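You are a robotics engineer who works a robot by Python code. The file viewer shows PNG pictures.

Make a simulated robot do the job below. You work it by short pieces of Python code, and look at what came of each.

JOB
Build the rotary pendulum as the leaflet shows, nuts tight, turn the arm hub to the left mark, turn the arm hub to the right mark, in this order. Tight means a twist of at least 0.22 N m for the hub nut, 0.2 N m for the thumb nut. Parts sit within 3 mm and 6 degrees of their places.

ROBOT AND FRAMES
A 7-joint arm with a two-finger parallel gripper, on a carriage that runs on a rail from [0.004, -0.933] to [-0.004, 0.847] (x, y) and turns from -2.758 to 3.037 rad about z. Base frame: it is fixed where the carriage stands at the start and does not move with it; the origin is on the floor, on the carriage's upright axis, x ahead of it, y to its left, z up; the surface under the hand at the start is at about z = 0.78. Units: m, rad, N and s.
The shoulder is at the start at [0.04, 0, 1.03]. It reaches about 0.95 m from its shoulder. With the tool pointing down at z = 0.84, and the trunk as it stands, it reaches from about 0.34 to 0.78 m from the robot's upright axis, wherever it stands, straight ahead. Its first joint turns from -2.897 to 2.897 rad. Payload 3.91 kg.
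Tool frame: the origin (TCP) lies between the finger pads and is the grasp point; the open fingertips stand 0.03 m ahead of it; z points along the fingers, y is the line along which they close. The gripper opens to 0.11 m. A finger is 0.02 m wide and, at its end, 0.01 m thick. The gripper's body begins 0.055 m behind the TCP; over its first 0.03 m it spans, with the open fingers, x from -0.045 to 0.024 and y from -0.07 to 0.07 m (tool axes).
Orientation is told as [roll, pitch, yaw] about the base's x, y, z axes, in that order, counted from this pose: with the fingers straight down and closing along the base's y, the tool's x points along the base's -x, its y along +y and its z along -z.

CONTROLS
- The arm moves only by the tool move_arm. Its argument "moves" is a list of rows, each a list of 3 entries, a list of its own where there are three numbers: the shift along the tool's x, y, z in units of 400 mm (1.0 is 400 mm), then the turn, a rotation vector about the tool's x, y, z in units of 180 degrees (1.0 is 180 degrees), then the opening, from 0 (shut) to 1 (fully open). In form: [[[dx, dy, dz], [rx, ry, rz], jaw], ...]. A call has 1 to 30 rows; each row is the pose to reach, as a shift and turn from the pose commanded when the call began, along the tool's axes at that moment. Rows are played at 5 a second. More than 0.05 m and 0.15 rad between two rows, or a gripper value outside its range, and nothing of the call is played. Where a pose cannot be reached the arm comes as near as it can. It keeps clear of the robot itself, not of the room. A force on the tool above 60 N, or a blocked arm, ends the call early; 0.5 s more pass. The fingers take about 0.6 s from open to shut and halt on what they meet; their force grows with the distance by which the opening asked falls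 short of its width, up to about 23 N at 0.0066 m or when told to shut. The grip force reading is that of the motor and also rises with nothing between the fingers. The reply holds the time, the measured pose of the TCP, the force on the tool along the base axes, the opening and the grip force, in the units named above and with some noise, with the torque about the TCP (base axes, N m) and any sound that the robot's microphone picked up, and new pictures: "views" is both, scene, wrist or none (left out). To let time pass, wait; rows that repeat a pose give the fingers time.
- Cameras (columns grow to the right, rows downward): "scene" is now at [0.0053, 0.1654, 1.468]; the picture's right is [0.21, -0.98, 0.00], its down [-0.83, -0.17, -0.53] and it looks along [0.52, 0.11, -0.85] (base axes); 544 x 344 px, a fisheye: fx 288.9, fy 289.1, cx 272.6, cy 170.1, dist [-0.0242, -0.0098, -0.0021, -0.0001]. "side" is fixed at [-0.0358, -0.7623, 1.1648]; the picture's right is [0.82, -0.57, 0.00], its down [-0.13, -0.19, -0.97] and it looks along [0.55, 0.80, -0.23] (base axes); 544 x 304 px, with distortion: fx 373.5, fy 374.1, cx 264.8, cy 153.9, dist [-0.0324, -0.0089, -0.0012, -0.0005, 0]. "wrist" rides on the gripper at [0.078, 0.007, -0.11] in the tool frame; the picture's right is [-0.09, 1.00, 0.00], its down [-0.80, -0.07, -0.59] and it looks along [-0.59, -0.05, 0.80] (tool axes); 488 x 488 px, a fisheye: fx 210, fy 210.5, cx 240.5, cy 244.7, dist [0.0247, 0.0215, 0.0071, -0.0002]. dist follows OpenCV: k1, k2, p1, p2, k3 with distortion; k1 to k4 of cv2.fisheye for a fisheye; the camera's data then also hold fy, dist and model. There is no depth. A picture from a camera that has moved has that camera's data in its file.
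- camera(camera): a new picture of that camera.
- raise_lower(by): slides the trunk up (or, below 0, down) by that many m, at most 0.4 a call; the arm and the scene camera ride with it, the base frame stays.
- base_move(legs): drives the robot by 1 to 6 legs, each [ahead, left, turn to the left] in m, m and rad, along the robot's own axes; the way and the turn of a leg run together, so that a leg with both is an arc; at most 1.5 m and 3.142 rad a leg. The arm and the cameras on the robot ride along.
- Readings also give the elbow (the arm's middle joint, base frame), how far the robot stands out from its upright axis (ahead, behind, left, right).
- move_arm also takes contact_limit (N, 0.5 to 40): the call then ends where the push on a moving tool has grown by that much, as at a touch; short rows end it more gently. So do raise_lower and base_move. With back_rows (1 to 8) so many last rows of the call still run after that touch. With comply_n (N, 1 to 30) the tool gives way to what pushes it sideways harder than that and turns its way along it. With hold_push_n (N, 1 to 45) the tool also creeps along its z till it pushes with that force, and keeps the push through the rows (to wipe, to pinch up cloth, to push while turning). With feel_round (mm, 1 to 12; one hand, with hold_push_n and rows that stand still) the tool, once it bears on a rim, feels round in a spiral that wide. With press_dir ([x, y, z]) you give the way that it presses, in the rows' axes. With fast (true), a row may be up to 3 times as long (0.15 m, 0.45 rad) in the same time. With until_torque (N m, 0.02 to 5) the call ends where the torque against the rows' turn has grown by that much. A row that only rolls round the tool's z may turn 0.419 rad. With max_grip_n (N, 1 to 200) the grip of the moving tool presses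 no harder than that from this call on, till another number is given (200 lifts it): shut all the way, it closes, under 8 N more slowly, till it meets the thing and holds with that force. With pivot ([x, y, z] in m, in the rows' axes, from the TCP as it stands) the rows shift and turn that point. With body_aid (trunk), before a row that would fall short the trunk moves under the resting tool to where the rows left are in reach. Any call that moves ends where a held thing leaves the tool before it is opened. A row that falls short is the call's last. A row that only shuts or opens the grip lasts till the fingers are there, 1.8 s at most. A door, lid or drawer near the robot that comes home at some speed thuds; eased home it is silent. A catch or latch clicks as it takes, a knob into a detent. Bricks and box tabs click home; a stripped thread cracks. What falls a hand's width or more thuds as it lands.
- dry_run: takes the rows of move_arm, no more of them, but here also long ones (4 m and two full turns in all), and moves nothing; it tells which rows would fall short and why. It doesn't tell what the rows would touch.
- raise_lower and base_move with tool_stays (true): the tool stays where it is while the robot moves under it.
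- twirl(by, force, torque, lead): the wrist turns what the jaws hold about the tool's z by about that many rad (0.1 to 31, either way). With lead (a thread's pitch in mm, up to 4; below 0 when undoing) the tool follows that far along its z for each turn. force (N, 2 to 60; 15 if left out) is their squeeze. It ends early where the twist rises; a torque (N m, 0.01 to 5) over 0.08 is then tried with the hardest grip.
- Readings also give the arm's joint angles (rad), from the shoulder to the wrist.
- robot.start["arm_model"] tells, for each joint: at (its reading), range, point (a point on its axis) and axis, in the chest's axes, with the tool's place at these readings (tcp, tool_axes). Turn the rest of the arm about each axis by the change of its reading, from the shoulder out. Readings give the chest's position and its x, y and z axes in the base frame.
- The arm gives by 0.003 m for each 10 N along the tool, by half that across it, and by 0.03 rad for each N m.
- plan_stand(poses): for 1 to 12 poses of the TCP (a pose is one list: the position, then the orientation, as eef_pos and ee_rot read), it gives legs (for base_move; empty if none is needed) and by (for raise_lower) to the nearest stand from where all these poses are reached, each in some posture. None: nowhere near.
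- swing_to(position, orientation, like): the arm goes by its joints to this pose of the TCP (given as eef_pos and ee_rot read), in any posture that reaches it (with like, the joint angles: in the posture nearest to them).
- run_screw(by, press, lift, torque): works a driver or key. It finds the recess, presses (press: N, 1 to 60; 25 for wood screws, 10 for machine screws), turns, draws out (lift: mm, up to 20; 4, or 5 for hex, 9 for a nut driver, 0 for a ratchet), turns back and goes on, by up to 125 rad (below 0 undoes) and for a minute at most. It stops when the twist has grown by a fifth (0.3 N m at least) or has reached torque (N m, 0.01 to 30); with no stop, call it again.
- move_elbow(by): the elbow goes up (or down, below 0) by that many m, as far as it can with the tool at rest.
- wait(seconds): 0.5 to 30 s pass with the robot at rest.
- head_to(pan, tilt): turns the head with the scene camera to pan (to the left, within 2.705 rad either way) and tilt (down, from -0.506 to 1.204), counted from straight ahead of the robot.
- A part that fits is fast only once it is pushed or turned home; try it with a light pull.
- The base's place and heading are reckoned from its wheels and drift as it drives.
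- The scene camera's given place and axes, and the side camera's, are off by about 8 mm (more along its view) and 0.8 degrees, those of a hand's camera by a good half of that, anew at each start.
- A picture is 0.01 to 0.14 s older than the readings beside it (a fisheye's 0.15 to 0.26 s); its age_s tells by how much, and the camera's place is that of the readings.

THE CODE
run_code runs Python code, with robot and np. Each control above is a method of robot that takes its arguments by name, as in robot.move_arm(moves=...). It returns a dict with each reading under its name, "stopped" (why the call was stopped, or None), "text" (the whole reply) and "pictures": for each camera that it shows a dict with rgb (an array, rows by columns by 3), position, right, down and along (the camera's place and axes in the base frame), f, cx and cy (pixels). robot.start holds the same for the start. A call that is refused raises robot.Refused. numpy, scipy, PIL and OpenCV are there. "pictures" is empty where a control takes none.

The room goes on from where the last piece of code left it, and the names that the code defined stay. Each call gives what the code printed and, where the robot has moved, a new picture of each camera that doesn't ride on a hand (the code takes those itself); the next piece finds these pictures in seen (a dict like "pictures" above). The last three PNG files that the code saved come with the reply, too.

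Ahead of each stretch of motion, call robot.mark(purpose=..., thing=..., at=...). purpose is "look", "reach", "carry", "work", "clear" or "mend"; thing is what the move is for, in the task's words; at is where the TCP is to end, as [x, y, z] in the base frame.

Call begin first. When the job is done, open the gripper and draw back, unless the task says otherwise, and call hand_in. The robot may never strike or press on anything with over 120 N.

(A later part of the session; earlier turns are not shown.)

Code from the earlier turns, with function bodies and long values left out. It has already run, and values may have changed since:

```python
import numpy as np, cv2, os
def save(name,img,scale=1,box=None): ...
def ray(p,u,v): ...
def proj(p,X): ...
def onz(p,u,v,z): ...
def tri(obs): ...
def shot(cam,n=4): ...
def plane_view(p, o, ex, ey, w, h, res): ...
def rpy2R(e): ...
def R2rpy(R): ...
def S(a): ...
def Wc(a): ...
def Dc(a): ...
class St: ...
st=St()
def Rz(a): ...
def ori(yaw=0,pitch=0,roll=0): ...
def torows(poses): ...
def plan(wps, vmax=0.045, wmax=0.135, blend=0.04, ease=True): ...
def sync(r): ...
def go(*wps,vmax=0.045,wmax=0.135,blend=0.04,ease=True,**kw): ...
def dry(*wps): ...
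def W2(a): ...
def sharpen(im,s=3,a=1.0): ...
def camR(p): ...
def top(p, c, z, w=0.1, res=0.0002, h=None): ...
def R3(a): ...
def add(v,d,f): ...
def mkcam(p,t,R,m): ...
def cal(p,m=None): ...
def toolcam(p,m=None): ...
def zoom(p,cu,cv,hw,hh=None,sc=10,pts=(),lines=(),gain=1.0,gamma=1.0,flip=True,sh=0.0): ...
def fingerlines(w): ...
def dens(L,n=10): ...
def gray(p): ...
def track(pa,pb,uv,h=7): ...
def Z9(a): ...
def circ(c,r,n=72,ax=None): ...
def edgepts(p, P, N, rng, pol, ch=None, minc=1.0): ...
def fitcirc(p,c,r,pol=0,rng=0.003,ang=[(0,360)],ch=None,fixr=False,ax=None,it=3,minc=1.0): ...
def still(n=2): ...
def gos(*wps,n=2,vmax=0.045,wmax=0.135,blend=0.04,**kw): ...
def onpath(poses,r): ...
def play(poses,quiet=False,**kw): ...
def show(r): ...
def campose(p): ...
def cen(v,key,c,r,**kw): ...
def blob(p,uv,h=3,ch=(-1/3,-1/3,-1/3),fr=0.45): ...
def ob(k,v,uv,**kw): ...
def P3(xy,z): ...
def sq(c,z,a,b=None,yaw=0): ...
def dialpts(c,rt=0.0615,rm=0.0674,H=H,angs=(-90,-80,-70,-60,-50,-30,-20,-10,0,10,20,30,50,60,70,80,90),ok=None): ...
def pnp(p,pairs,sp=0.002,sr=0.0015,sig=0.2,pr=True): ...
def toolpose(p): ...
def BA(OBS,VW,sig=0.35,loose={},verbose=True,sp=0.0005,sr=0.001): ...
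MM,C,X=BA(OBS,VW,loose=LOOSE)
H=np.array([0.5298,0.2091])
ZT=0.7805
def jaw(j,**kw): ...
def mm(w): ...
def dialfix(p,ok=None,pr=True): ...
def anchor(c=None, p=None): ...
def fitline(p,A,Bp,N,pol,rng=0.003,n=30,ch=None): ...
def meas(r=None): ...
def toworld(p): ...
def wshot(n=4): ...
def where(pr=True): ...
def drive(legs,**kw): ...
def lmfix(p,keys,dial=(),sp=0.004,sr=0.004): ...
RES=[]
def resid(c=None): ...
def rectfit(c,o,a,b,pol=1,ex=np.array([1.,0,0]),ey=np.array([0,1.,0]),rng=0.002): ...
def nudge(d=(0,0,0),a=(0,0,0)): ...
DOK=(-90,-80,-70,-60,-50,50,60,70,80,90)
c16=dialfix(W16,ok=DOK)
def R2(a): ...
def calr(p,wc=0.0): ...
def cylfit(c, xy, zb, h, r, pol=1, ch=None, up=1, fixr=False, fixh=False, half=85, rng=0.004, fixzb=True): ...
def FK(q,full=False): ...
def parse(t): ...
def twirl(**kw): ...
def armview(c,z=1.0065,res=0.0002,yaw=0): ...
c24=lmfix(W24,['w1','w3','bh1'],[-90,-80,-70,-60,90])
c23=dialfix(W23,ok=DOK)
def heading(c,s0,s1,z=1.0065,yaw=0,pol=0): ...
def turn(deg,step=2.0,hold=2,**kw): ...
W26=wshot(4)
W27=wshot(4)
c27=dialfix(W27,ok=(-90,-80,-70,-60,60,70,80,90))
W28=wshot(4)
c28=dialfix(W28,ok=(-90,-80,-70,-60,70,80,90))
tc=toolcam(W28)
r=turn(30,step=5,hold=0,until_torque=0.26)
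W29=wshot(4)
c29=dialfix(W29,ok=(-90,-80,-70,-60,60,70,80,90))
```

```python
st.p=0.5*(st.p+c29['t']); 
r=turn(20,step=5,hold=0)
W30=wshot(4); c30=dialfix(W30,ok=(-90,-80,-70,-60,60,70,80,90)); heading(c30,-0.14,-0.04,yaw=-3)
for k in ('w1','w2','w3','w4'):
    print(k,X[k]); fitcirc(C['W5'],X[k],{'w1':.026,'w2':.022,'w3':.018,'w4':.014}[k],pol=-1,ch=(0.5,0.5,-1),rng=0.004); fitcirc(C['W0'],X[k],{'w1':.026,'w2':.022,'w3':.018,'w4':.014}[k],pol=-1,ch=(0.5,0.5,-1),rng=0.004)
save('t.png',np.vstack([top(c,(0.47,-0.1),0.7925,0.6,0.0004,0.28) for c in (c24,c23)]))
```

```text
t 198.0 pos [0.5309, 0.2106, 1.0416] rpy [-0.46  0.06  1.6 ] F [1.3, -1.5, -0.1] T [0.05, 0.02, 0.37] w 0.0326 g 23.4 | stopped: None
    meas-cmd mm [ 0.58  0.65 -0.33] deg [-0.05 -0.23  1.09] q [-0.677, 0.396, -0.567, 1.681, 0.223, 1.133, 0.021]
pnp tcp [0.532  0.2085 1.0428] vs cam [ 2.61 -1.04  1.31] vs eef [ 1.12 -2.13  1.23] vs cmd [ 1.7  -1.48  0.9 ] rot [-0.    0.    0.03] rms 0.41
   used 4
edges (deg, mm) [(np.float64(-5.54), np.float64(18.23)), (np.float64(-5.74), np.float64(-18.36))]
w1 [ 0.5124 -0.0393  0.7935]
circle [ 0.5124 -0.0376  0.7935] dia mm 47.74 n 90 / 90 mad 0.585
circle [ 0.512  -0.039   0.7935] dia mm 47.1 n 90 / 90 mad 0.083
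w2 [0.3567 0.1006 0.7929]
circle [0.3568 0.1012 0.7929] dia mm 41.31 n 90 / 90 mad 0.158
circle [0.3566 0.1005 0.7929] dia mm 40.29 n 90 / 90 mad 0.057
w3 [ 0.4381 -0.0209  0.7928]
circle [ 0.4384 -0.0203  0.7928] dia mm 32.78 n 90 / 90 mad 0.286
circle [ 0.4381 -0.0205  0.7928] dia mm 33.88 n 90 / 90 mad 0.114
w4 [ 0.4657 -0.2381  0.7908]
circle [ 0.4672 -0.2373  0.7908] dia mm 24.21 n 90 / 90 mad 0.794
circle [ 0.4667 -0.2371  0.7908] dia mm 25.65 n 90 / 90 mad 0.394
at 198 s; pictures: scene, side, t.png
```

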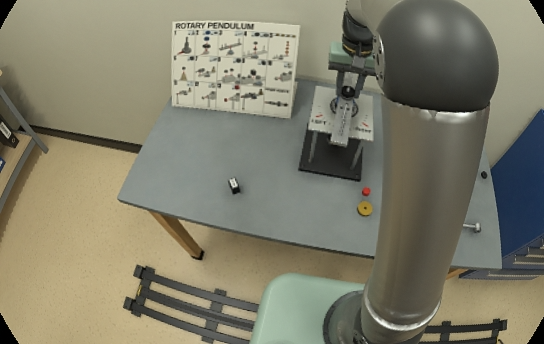

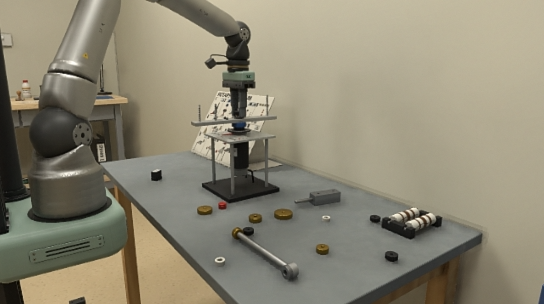

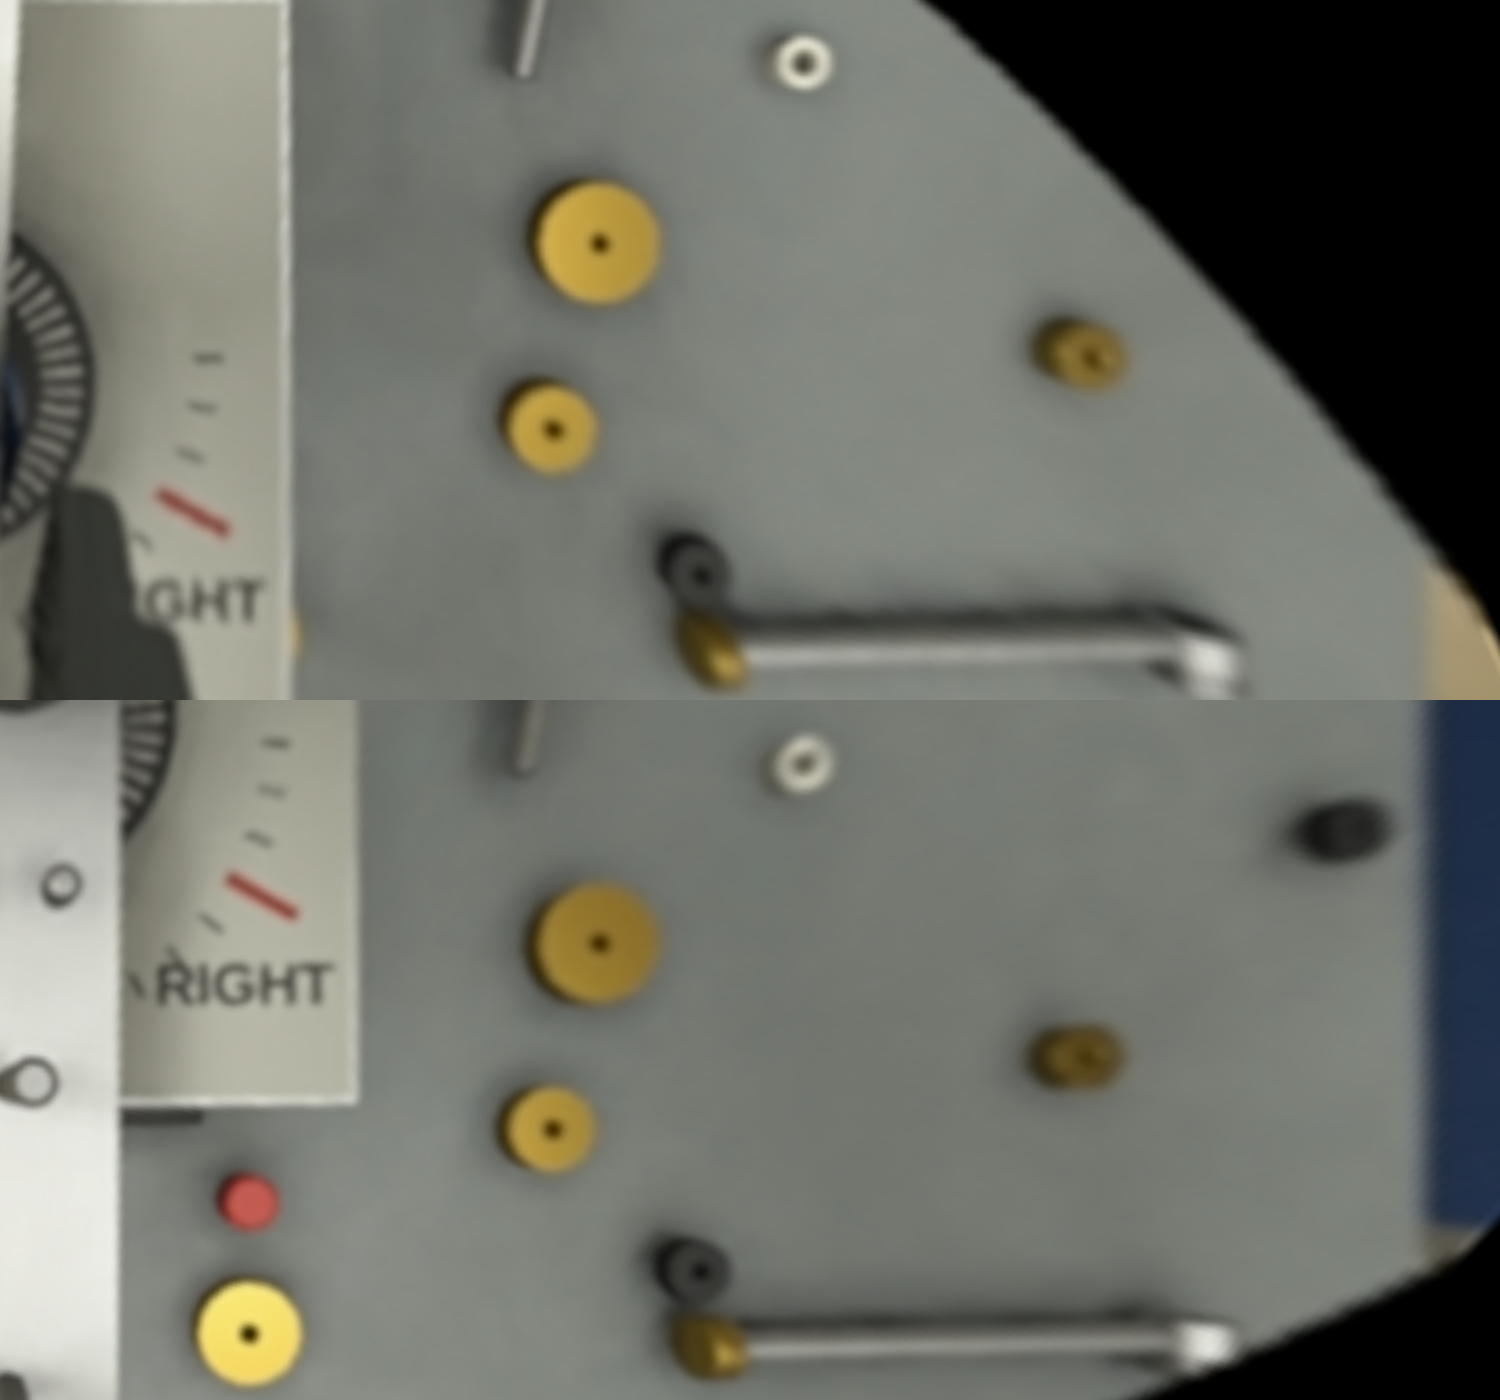

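```python
robot.mark(purpose='clear',thing='hub nut',at=[0.53,0.21,1.09])
r=jaw(mm(50))
W31=wshot(6); c31=dialfix(W31,ok=(-90,-80,-70,-60,-50,60,70,80,90)); resid(c31); e=heading(c31,-0.14,-0.04,yaw=-6)
AH=float(np.mean([e[0][0],e[1][0]])); print(AH)
save('t.png',armview(c31,yaw=AH))
nudge(np.array(RES[-1][:3])*0.5,np.array(RES[-1][3:])*0.7)
def A(s,t=0,h=None):
    h=np.radians(AH if h is None else h); return H+s*np.array([np.cos(h),np.sin(h)])+t*np.array([-np.sin(h),np.cos(h)])
def grab(jw=0):
    r=jaw(jw); g=wshot(2); st.zg=0.5*(campose(g)[0][2]+g['tcp'][2]); st.gpic=g; print('   grip z',round(st.zg,4)); return r
w1=np.array([0.5124,-0.0393])
robot.mark(purpose='reach',thing='largest weight',at=[w1[0],w1[1],0.8135])
r=go((P3(st.p,1.10),ori(0),None),([0.515,0.0,1.06],None,mm(62)),(P3(w1,0.93),None,mm(64)),(P3(w1,0.8135),None,None),blend=0.045); resid()
r=grab()
```

```text
t 198.7 pos [0.5308, 0.2109, 1.0415] rpy [-0.34  0.11  0.74] F [0.1, 0.0, 0.3] T [0.03, -0.02, 0.03] w 0.0505 g 0.0 | stopped: None
    ['mean force: [0.33, -0.51, -0.08]']
    meas-cmd mm [ 0.48  0.95 -0.43] deg [ 0.06 -0.17  0.23] q [-0.679, 0.396, -0.569, 1.681, 0.225, 1.134, 0.035]
pnp tcp [0.529  0.2103 1.0417] vs cam [-0.59  1.36 -0.14] vs eef [-1.84 -0.57  0.22] vs cmd [-1.36  0.38 -0.21] rot [ 0.02  0.01 -0.04] rms 0.16
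   used 9
   resid [-1.36  0.38 -0.21  0.1  -0.17  0.25]
edges (deg, mm) [(np.float64(-3.8), np.float64(17.32)), (np.float64(-3.83), np.float64(-18.76))]
-3.815
t 201.7 pos [0.5102, -0.0399, 0.8143] rpy [0.06 0.   0.  ] F [0.6, -0.7, -0.1] T [-0.03, -0.02, 0.02] w 0.0635 g 0.0 | stopped: None
    meas-cmd mm [-2.2 -0.6  0.8] deg [0.06 0.   0.  ] q [-0.105, 0.733, -0.483, 1.906, 0.552, 0.639, -0.726]
   resid [-2.04 -0.28  0.14  0.12 -0.    0.07]
t 202.6 pos [0.5103, -0.0399, 0.8143] rpy [0.06 0.   0.  ] F [0.2, 0.1, -0.3] T [0.06, 0.02, -0.02] w 0.0472 g 23.4 | stopped: None
    ['mean force: [0.29, -0.38, 0.07]']
    meas-cmd mm [-2.1 -0.6  0.8] deg [0.06 0.   0.  ] q [-0.105, 0.733, -0.483, 1.906, 0.552, 0.639, -0.726]
   grip z 0.8137
at 203 s; pictures: scene, side, t.png
```

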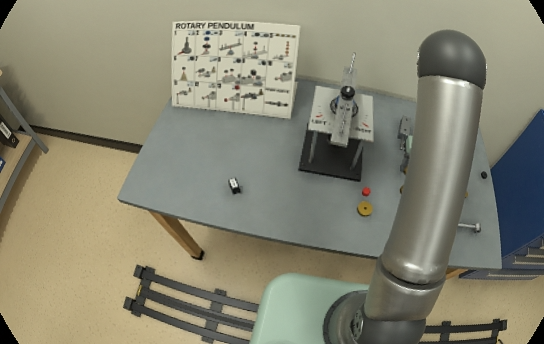

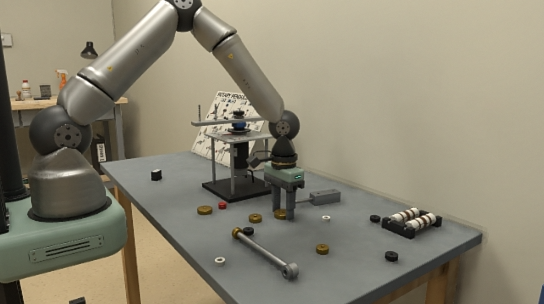

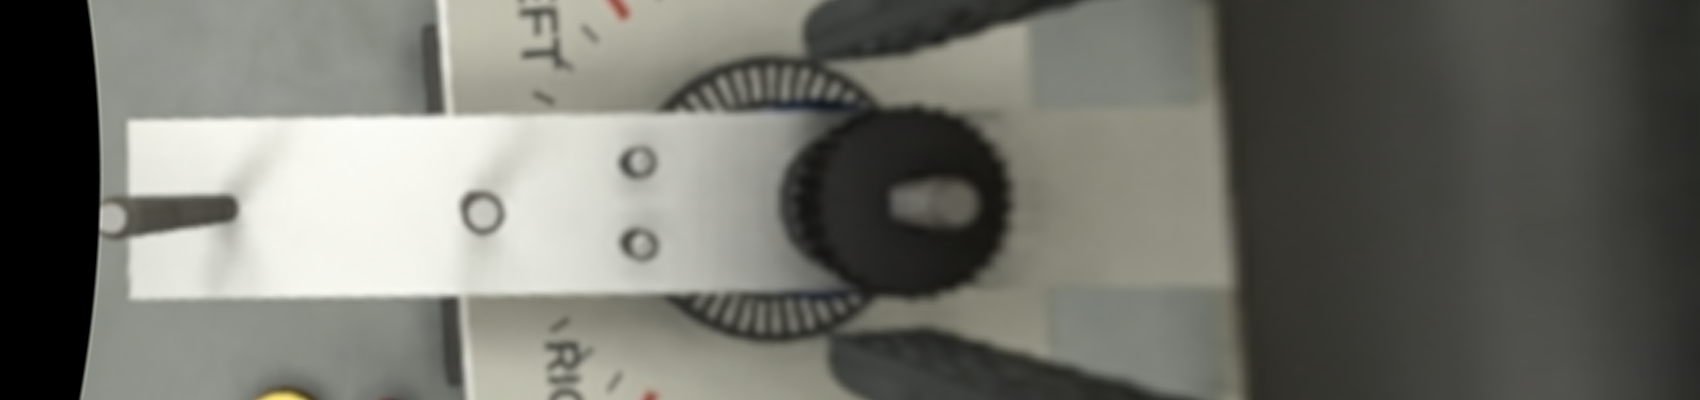

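```python
e=heading(c31,-0.14,-0.04,yaw=-3.2); AH=float(np.mean([e[0][0],e[1][0]]))
nudge((-1.0,-0.2,0))
YEL=(0.5,0.5,-1)
S1=A(0.1); print(S1)
xin=cylfit(toolcam(st.gpic),[-0.002,0],st.zg-ZT,0.012,0.024,pol=-1,ch=YEL,up=-1,half=55)
ch_,_=fitcirc(toolcam(st.gpic),[xin[0],xin[1],st.zg-ZT-0.012],0.0035,pol=1,rng=0.002)
T=S1+[ch_[0],-ch_[1]]
robot.mark(purpose='carry',thing='largest weight',at=[S1[0],S1[1],1.04])
r=gos((P3(w1,0.95),None,None),([0.58,0.06,1.14],None,None),(P3(T,1.14),None,None),(P3(T,1.11),None,None),blend=0.05)
W32=wshot(6); c32=dialfix(W32,ok=DOK); resid(c32)
save('w.png',np.rot90(W32['rgb'],2),2)
save('t.png',armview(c32,yaw=AH))
heading(c32,-0.07,-0.03,yaw=AH); heading(c32,0.025,0.06,yaw=AH)
```

```text
edges (deg, mm) [(np.float64(-3.07), np.float64(17.97)), (np.float64(-3.15), np.float64(-18.14))]
[0.6297 0.2037]
cyl xy [-0.008  -0.0004] h 1.53 dia 50.92 mad 0.116
circle [-0.0085 -0.0002  0.0212] dia mm 3.98 n 63 / 90 mad 0.082
t 205.9 pos [0.6232, 0.2043, 1.1114] rpy [0.06 0.   0.  ] F [-0.6, 0.2, -1.6] T [0.01, -0.01, 0.01] w 0.0472 g 23.1 | stopped: None
    ['mean force: [0.3, 0.1, -1.76]']
    meas-cmd mm [2.08 0.46 1.4 ] deg [0.06 0.   0.  ] q [-0.525, 0.611, -0.592, 1.164, 0.33, 1.457, -0.017]
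pnp tcp [0.6226 0.2025 1.1114] vs cam [ 0.94 -1.34  0.72] vs eef [-0.58 -1.83 -0.03] vs cmd [ 1.5  -1.37  1.37] rot [-0.01  0.   -0.05] rms 0.13
   used 10
   resid [ 1.5  -1.37  1.37  0.14  0.01  0.06]
edges (deg, mm) [(np.float64(-2.95), np.float64(18.33)), (np.float64(-3.45), np.float64(-18.34))]
edges (deg, mm) [(np.float64(-2.65), np.float64(17.98)), (np.float64(-2.67), np.float64(-18.3))]
at 206 s; pictures: scene, side, w.png, t.png
```

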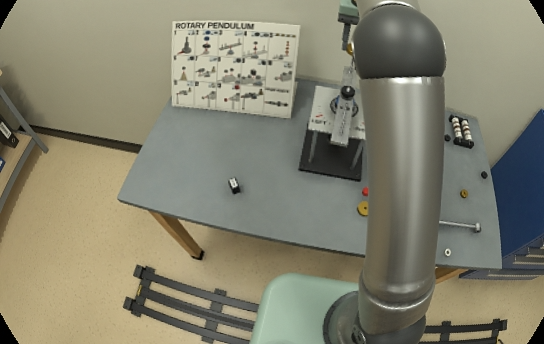

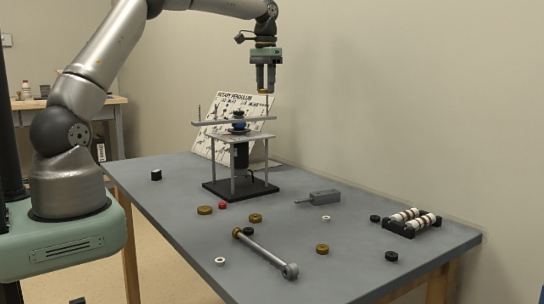

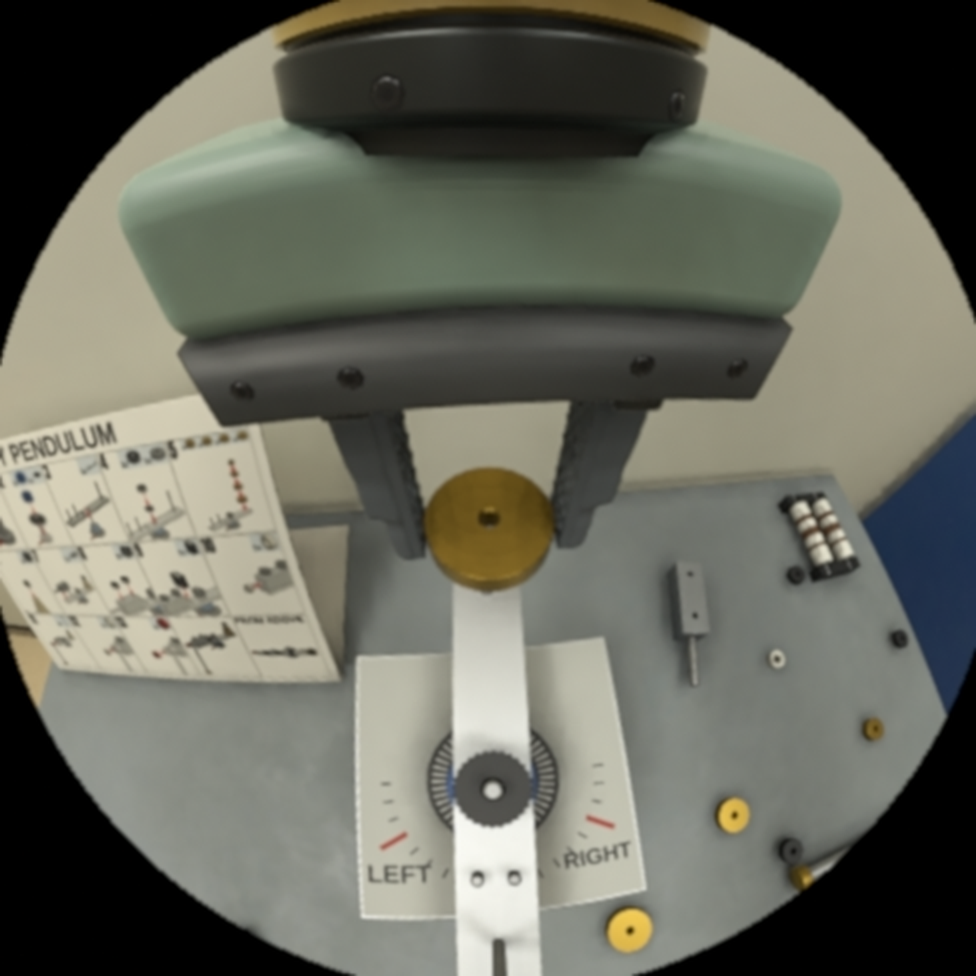

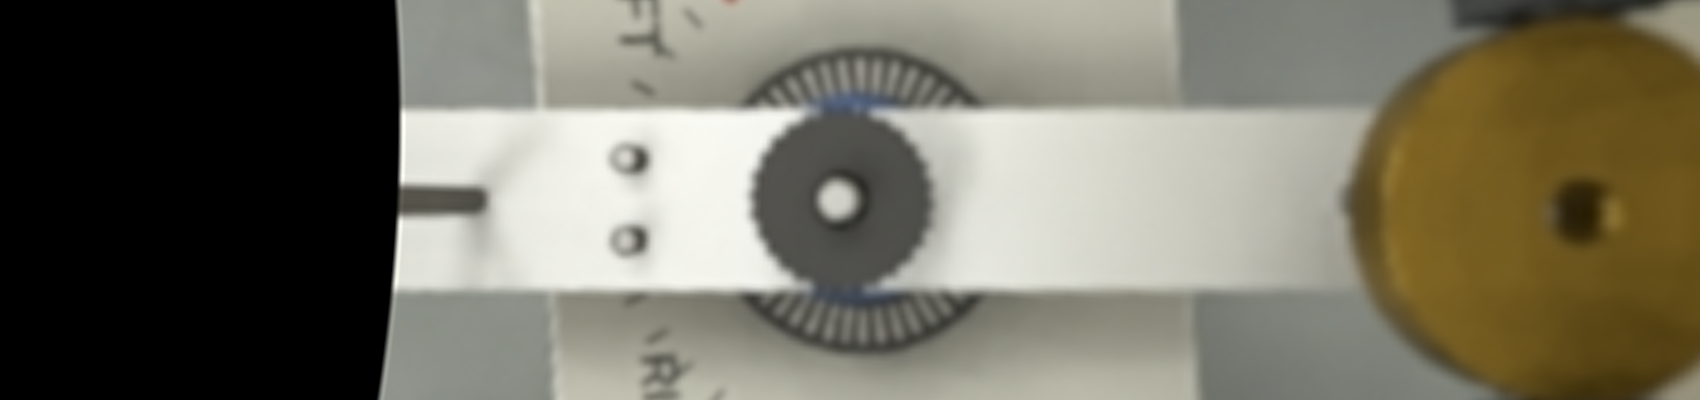

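```python
tc=toolcam(W32); zb=st.zg-ZT
xin=cylfit(tc,[-0.002,0],zb,0.012,0.024,pol=-1,ch=YEL,up=-1,half=55,rng=0.002,fixh=True)
save('t.png',np.hstack([zoom(c,242,225,45,sc=10,sh=0.6,gamma=0.7,lines=[circ(P3(xin,zb-0.012),xin[3]),circ(P3(xin,zb-0.012),0.0036),circ(P3(xin,zb),xin[3])]) for c in (tc,toolcam(st.gpic))]))
# long stud from the earlier views
for c,yaw in ((c24,None),):
    print(tri([(c24,*R2((635,839))),(C['W0'],*Wc((1232,405)))])) 
print(onz(c24,*R2((566,804)),1.0068),onz(c24,*R2((635,839)),1.0715), onz(c16,*R2((478,412)),1.0068))
```

```text
cyl xy [-0.0016  0.0002] h 12.0 dia 46.1 mad 0.088
(array([0.4537, 0.0886, 1.4372]), array([0.0671, 0.0671]))
[0.6293 0.2037 1.0068] [0.6299 0.2042 1.0715] [0.629  0.2083 1.0068]
at 206 s; pictures: t.png
```

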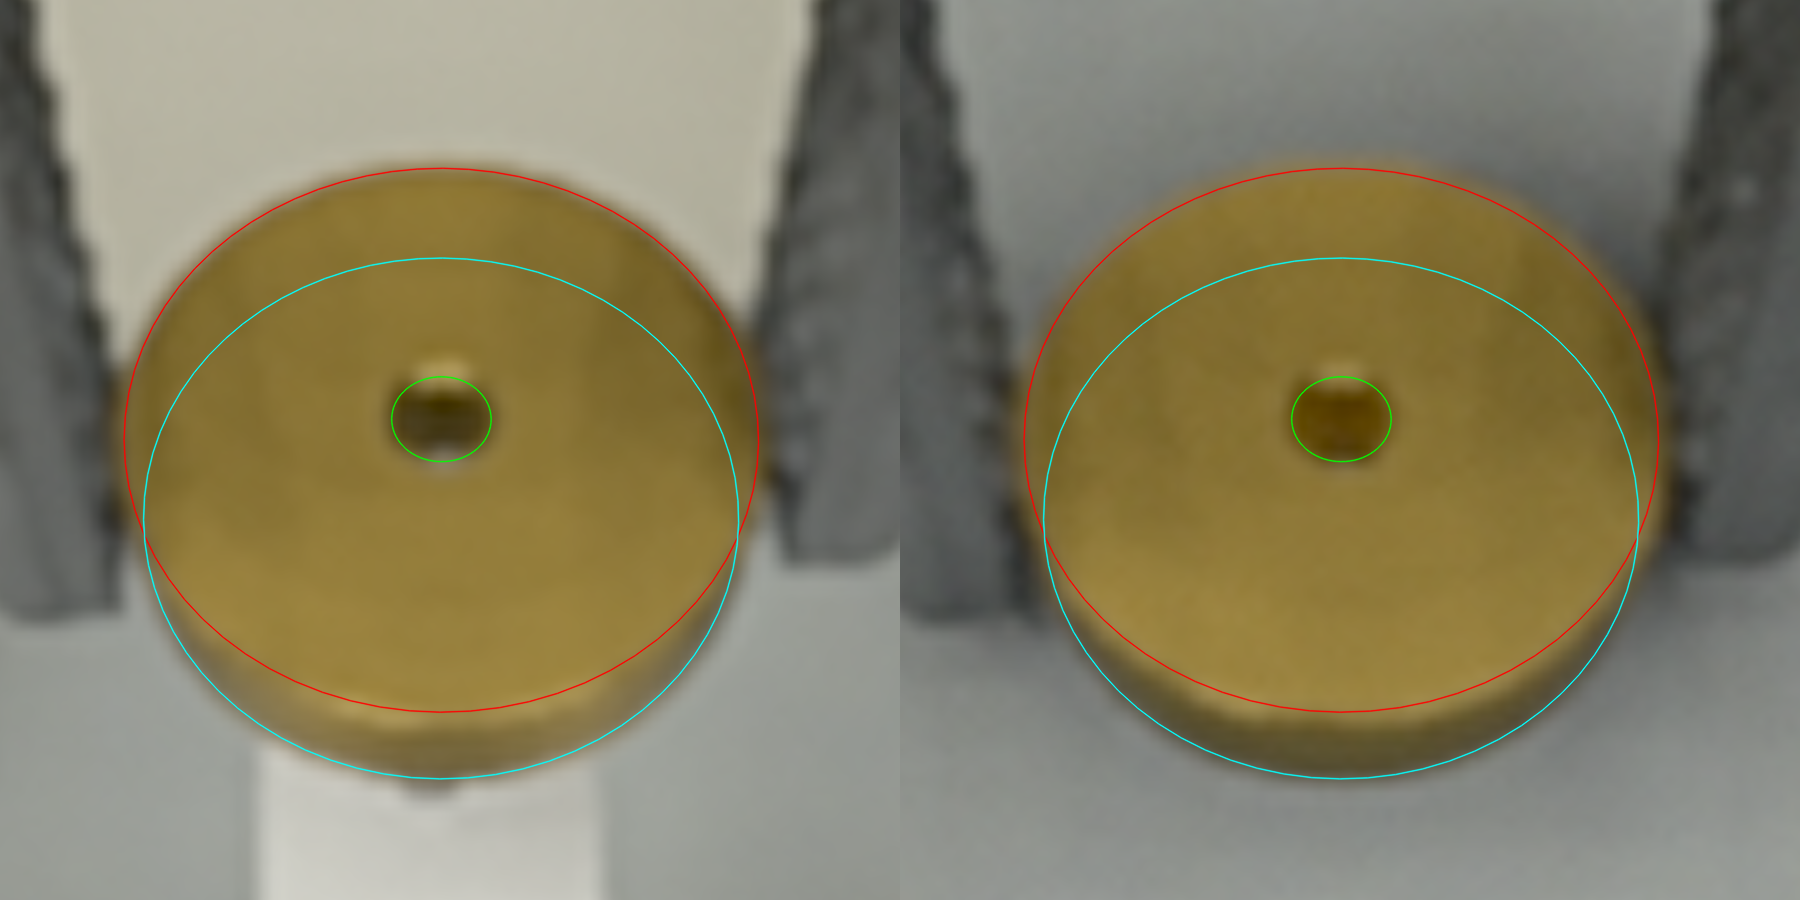

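```python
S1=np.array([0.6296,0.2040])
nudge((0.9,-0.7,0.8))
T=S1+[xin[0],-xin[1]]
def down(T,z0,z1,R=None,lim=6,v=0.005):
    return go((P3(T,z0),R,None),(P3(T,z1),None,None),vmax=v,blend=0.001,ease=False,contact_limit=lim)
r=down(T,1.1085,1.034,ori(0))
W33=wshot(4); c33=dialfix(W33,ok=DOK); resid(c33)
save('t.png',zoom(c33,242,225,60,sc=9,sh=0.6,gamma=0.7,lines=[circ(P3(S1,1.0715),0.003)]))
```

```text
t 210.0 pos [0.6268, 0.2053, 1.04] rpy [0.06 0.   0.  ] F [0.3, 0.1, -1.9] T [-0.02, 0.0, -0.04] w 0.0472 g 22.8 | stopped: stopped in row 17: the force on the tool changed by as much as was asked; the commanded pose now lies on the row's line, as far along as the tool got
    meas-cmd mm [-1.22  1.51  0.05] deg [0.06 0.   0.  ] q [-0.525, 0.656, -0.56, 1.288, 0.346, 1.292, -0.035]
pnp tcp [0.6278 0.2041 1.0394] vs cam [-0.54 -0.27 -0.36] vs eef [ 0.98 -1.22 -0.57] vs cmd [-0.24  0.29 -0.52] rot [0.   0.02 0.05] rms 0.13
   used 10
   resid [-0.24  0.29 -0.52  0.14 -0.    0.01]
at 210 s; pictures: scene, side, t.png
```

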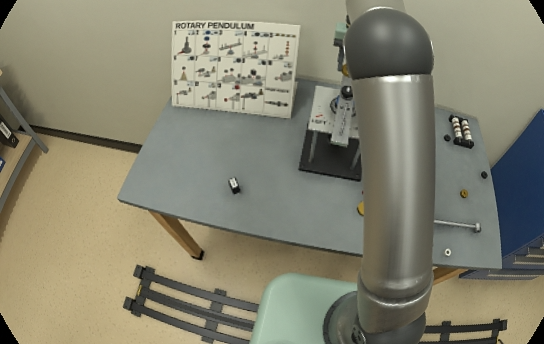

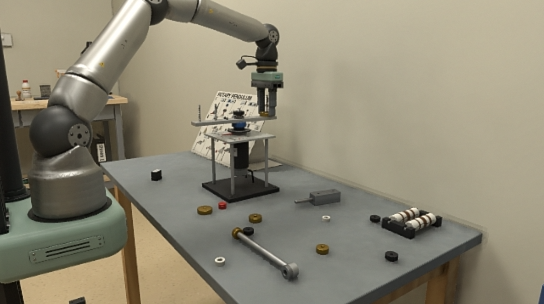

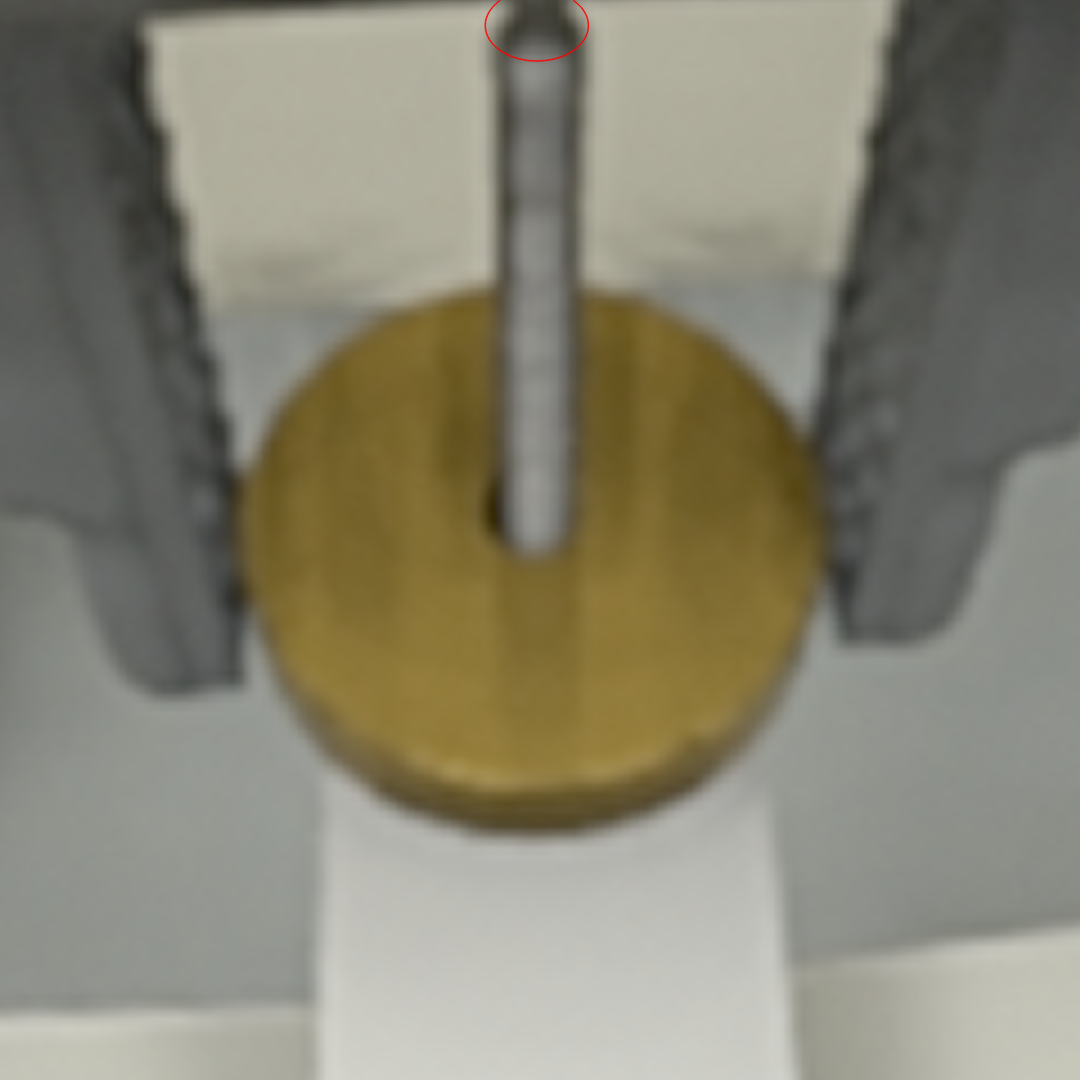

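```python
ZS1=1.0725
def fetch(name,xy,dia,via,zg=0.8135,R=None,zup=1.125,pre=None):
    R=ori(0) if R is None else R
    robot.mark(purpose='clear',thing=pre,at=[st.p[0],st.p[1],zup])
    jaw(mm(st.last['width']*1000+11),quiet=True)
    robot.mark(purpose='reach',thing=name,at=[xy[0],xy[1],zg])
    r=go((P3(st.p,zup),None,None),(via,R,mm(dia+15)),(P3(xy,0.92),R,None),(P3(xy,zg),None,None),blend=0.045); resid()
    return grab()
def hover(name,xy,via,T,zh,zend,R=None,ok=DOK):
    robot.mark(purpose='carry',thing=name,at=[T[0],T[1],zend])
    r=gos((P3(xy,0.94),None,None),(via,R,None),(P3(T,zh+0.03),R,None),(P3(T,zh),None,None),blend=0.05)
    w=wshot(6); c=dialfix(w,ok=ok); resid(c); return w,c
def wfit(w,r):
    tc=toolcam(w); zb=st.zg-ZT
    x=cylfit(tc,[0,0],zb,0.012,r,pol=-1,ch=YEL,up=-1,half=55,rng=0.003,fixh=True)
    save('t.png',zoom(tc,242,225,45,sc=10,sh=0.6,gamma=0.7,lines=[circ(P3(x,zb-0.012),x[3]),circ(P3(x,zb-0.012),0.0036),circ(P3(x,zb),x[3])])); return x
w2=np.array([0.3567,0.1006])
fetch('second weight',w2,41,[0.39,0.09,1.10],pre='largest weight')
w,c=hover('second weight',w2,[0.42,0.09,1.13],S1,1.1105,1.052)
xin=wfit(w,0.020)
```

```text
t 214.2 pos [0.3566, 0.1046, 0.8127] rpy [0.17 0.06 0.11] F [-0.4, -0.5, 0.0] T [0.03, -0.03, 0.0] w 0.0562 g 0.1 | stopped: None
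    meas-cmd mm [-0.1  4.  -0.8] deg [0.17 0.06 0.11] q [-0.363, 0.457, -0.356, 2.463, 0.574, 0.293, -0.515]
   resid [ 0.09  3.43 -0.63  0.19  0.12  0.09]
t 214.9 pos [0.3568, 0.1048, 0.812] rpy [0.34 0.17 0.11] F [-0.2, 0.3, -0.5] T [0.07, -0.01, 0.0] w 0.0402 g 23.0 | stopped: None
    ['mean force: [-0.02, 0.23, 0.55]']
    meas-cmd mm [ 0.1  4.2 -1.5] deg [0.34 0.17 0.11] q [-0.361, 0.457, -0.354, 2.461, 0.574, 0.295, -0.515]
   grip z 0.8123
t 218.4 pos [0.6309, 0.2065, 1.1065] rpy [0.23 0.06 0.11] F [0.0, 0.7, -1.3] T [-0.05, 0.01, -0.01] w 0.0402 g 22.5 | stopped: None
    ['mean force: [0.47, -0.29, -1.46]']
    meas-cmd mm [ 1.3  2.5 -4. ] deg [0.23 0.06 0.11] q [-0.522, 0.642, -0.606, 1.127, 0.354, 1.47, -0.023]
pnp tcp [0.631  0.2062 1.1074] vs cam [0.44 2.22 1.81] vs eef [ 0.07 -0.34  0.86] vs cmd [ 1.37  2.16 -3.14] rot [0.01 0.01 0.04] rms 0.18
   used 10
   resid [ 1.37  2.16 -3.14  0.18  0.08  0.13]
cyl xy [-0.0007  0.0001] h 12.0 dia 35.57 mad 0.155
at 218 s; pictures: scene, side, t.png
```

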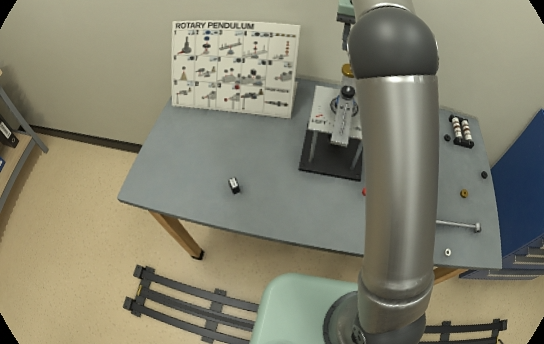

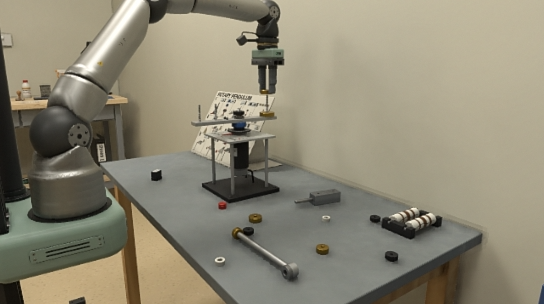

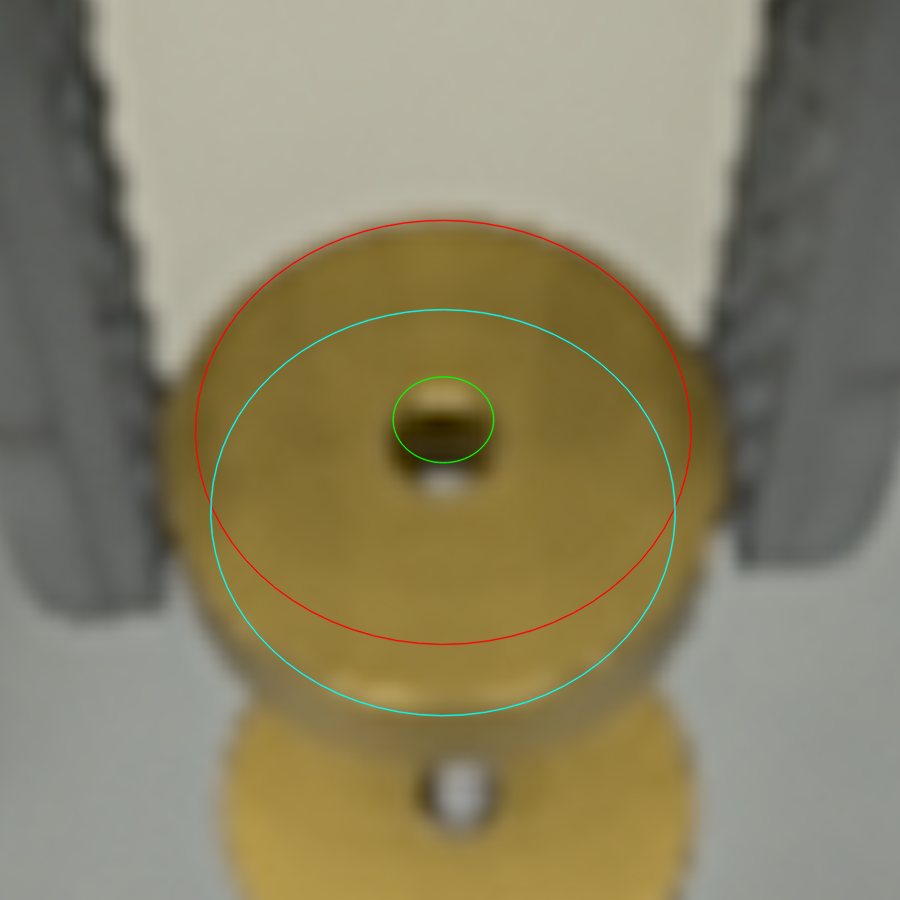

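```python
def wfit(w,d,h=0.012):
    tc=toolcam(w); zb=st.zg-ZT
    x,r=fitcirc(tc,[0,0,zb-h],d/2-0.0009,pol=-1,ch=YEL,rng=0.003,ang=[(115,246)],fixr=True)
    save('t.png',zoom(tc,242,225,45,sc=10,sh=0.6,gamma=0.7,lines=[circ(x,r),circ(x,0.0036),circ(P3(x,zb),r)])); return x
xin=wfit(w,0.041)
nudge((0.9,1.8,-2.0))
T=S1+[xin[0],-0.0002]
r=down(T,1.1085,1.044,ori(0))
w=wshot(4); c=dialfix(w,ok=DOK); resid(c)
save('t2.png',zoom(c,242,225,60,sc=8,sh=0.6,gamma=0.7,lines=[circ(P3(S1,ZS1),0.003)]))
```

```text
circle [0.0014 0.0002 0.0198] dia mm 39.2 n 33 / 33 mad 0.084
t 221.9 pos [0.6308, 0.2033, 1.0493] rpy [0.23 0.06 0.11] F [-0.1, 1.3, 1.8] T [0.08, -0.02, -0.05] w 0.0402 g 23.5 | stopped: stopped in row 14: the force on the tool changed by as much as was asked; the commanded pose now lies on the row's line, as far along as the tool got
    meas-cmd mm [-0.21 -0.5   0.07] deg [0.23 0.06 0.11] q [-0.548, 0.668, -0.618, 1.257, 0.384, 1.332, -0.059]
pnp tcp [0.6305 0.2027 1.0503] vs cam [ 1.13 -0.14  0.63] vs eef [-0.28 -0.56  1.02] vs cmd [-0.5  -1.06  1.09] rot [ 0.01 -0.    0.04] rms 0.12
   used 10
   resid [-0.5  -1.06  1.09  0.24  0.06  0.1 ]
at 222 s; pictures: scene, side, t.png, t2.png
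```

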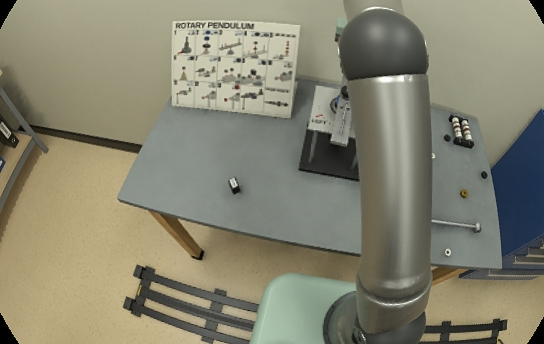

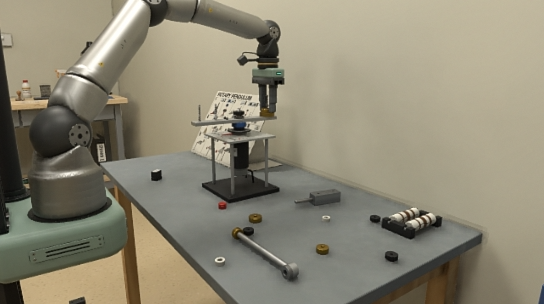

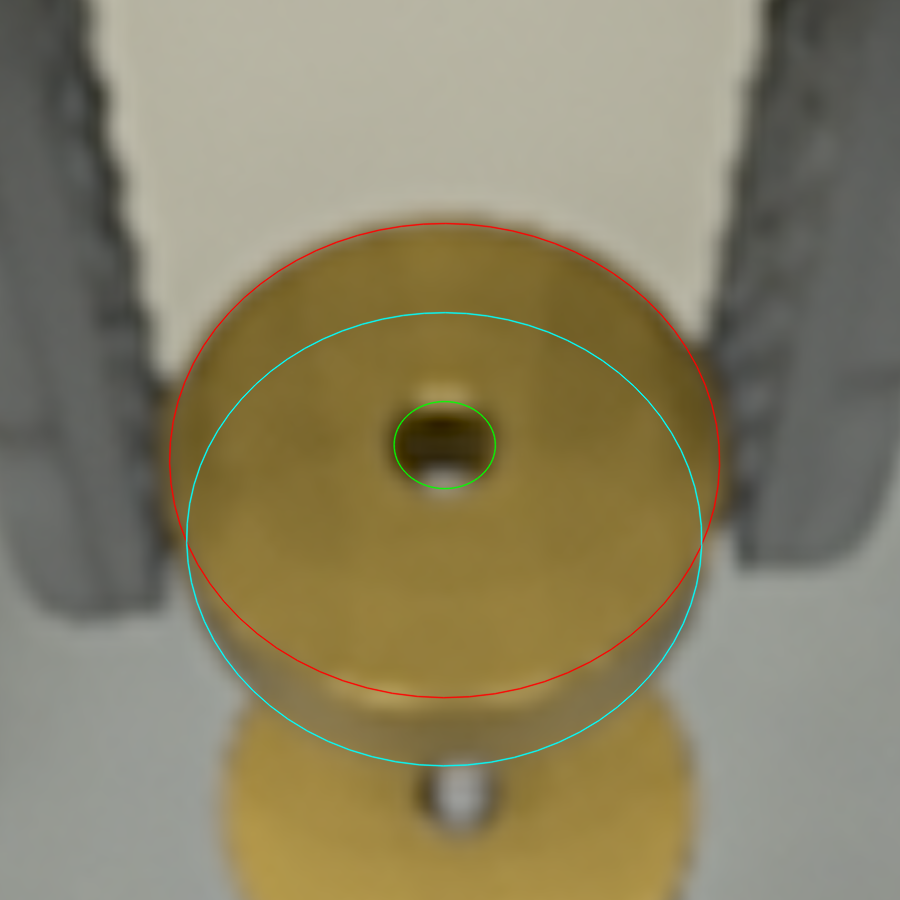

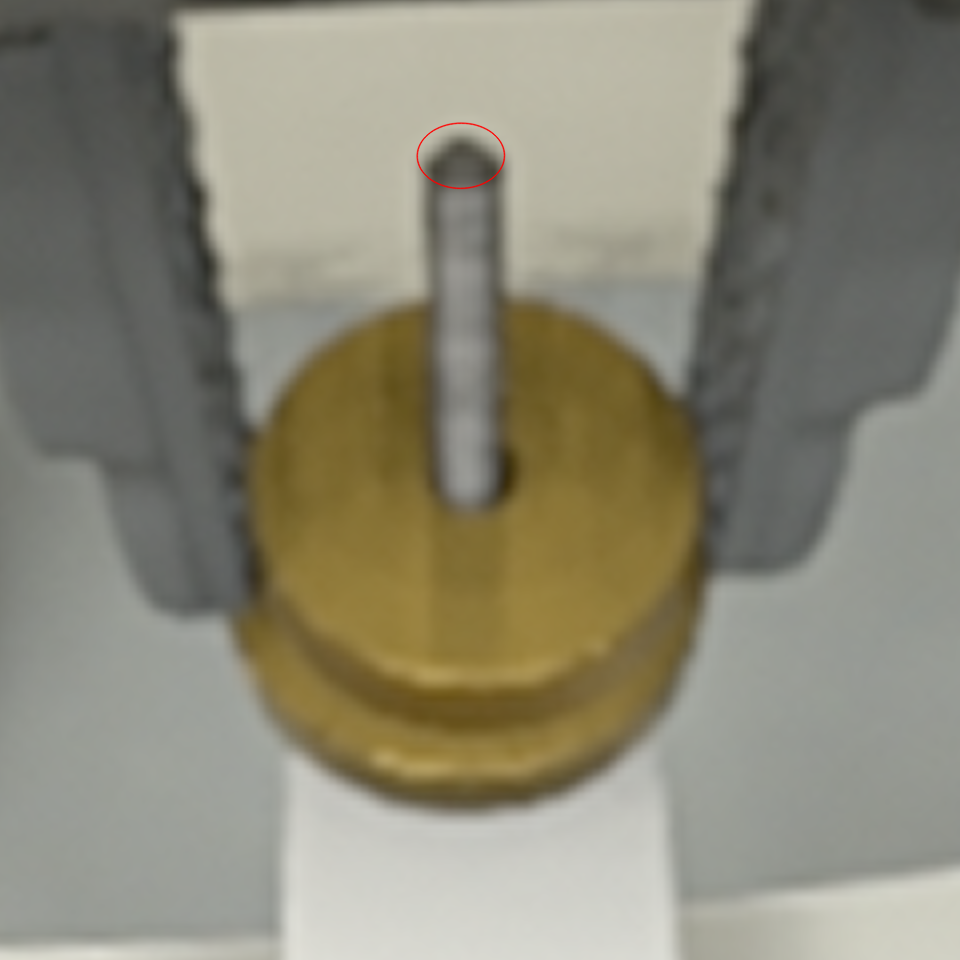

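```python
nudge((-0.3,-0.6,0.5),(0.12,0.03,0.06))
w3=np.array([0.4382,-0.0207])
fetch('third weight',w3,34,[0.47,0.01,1.07],pre='second weight')
w,c=hover('third weight',w3,[0.52,0.05,1.13],S1,1.112,1.063)
xin=wfit(w,0.034)
```

```text
t 225.9 pos [0.4373, -0.0203, 0.813] rpy [-0.29 -0.11 -0.06] F [0.6, 0.9, -0.1] T [0.0, -0.04, -0.02] w 0.0492 g 0.0 | stopped: None
    meas-cmd mm [-0.9  0.4 -0.5] deg [-0.29 -0.11 -0.06] q [-0.136, 0.609, -0.48, 2.168, 0.588, 0.49, -0.798]
   resid [-1.12 -0.23 -0.83 -0.28 -0.1  -0.  ]
t 226.8 pos [0.4373, -0.0212, 0.8149] rpy [-0.29 -0.11 -0.06] F [0.3, -0.3, 0.2] T [-0.03, 0.0, 0.0] w 0.0332 g 22.8 | stopped: None
    ['mean force: [-0.05, 0.48, 0.18]']
    meas-cmd mm [-0.9 -0.5  1.4] deg [-0.29 -0.11 -0.06] q [-0.136, 0.607, -0.482, 2.168, 0.586, 0.492, -0.796]
   grip z 0.8144
t 230.3 pos [0.6293, 0.2019, 1.1142] rpy [-0.29 -0.11  0.  ] F [-0.3, 0.4, -0.6] T [-0.01, 0.0, -0.03] w 0.0332 g 23.1 | stopped: None
    ['mean force: [-0.05, -0.22, -1.09]']
    meas-cmd mm [-0.3 -2.1  2.2] deg [-0.29 -0.11 -0.  ] q [-0.539, 0.646, -0.649, 1.11, 0.37, 1.494, -0.033]
pnp tcp [0.6296 0.2025 1.1166] vs cam [ 0.23 -0.59  1.92] vs eef [0.34 0.63 2.38] vs cmd [ 0.04 -1.47  4.58] rot [-0.    0.01  0.02] rms 0.13
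   used 10
   resid [ 0.04 -1.47  4.58 -0.22 -0.11  0.01]
circle [-0.0006  0.0003  0.0219] dia mm 32.2 n 33 / 33 mad 0.091
at 230 s; pictures: scene, side, t.png
```

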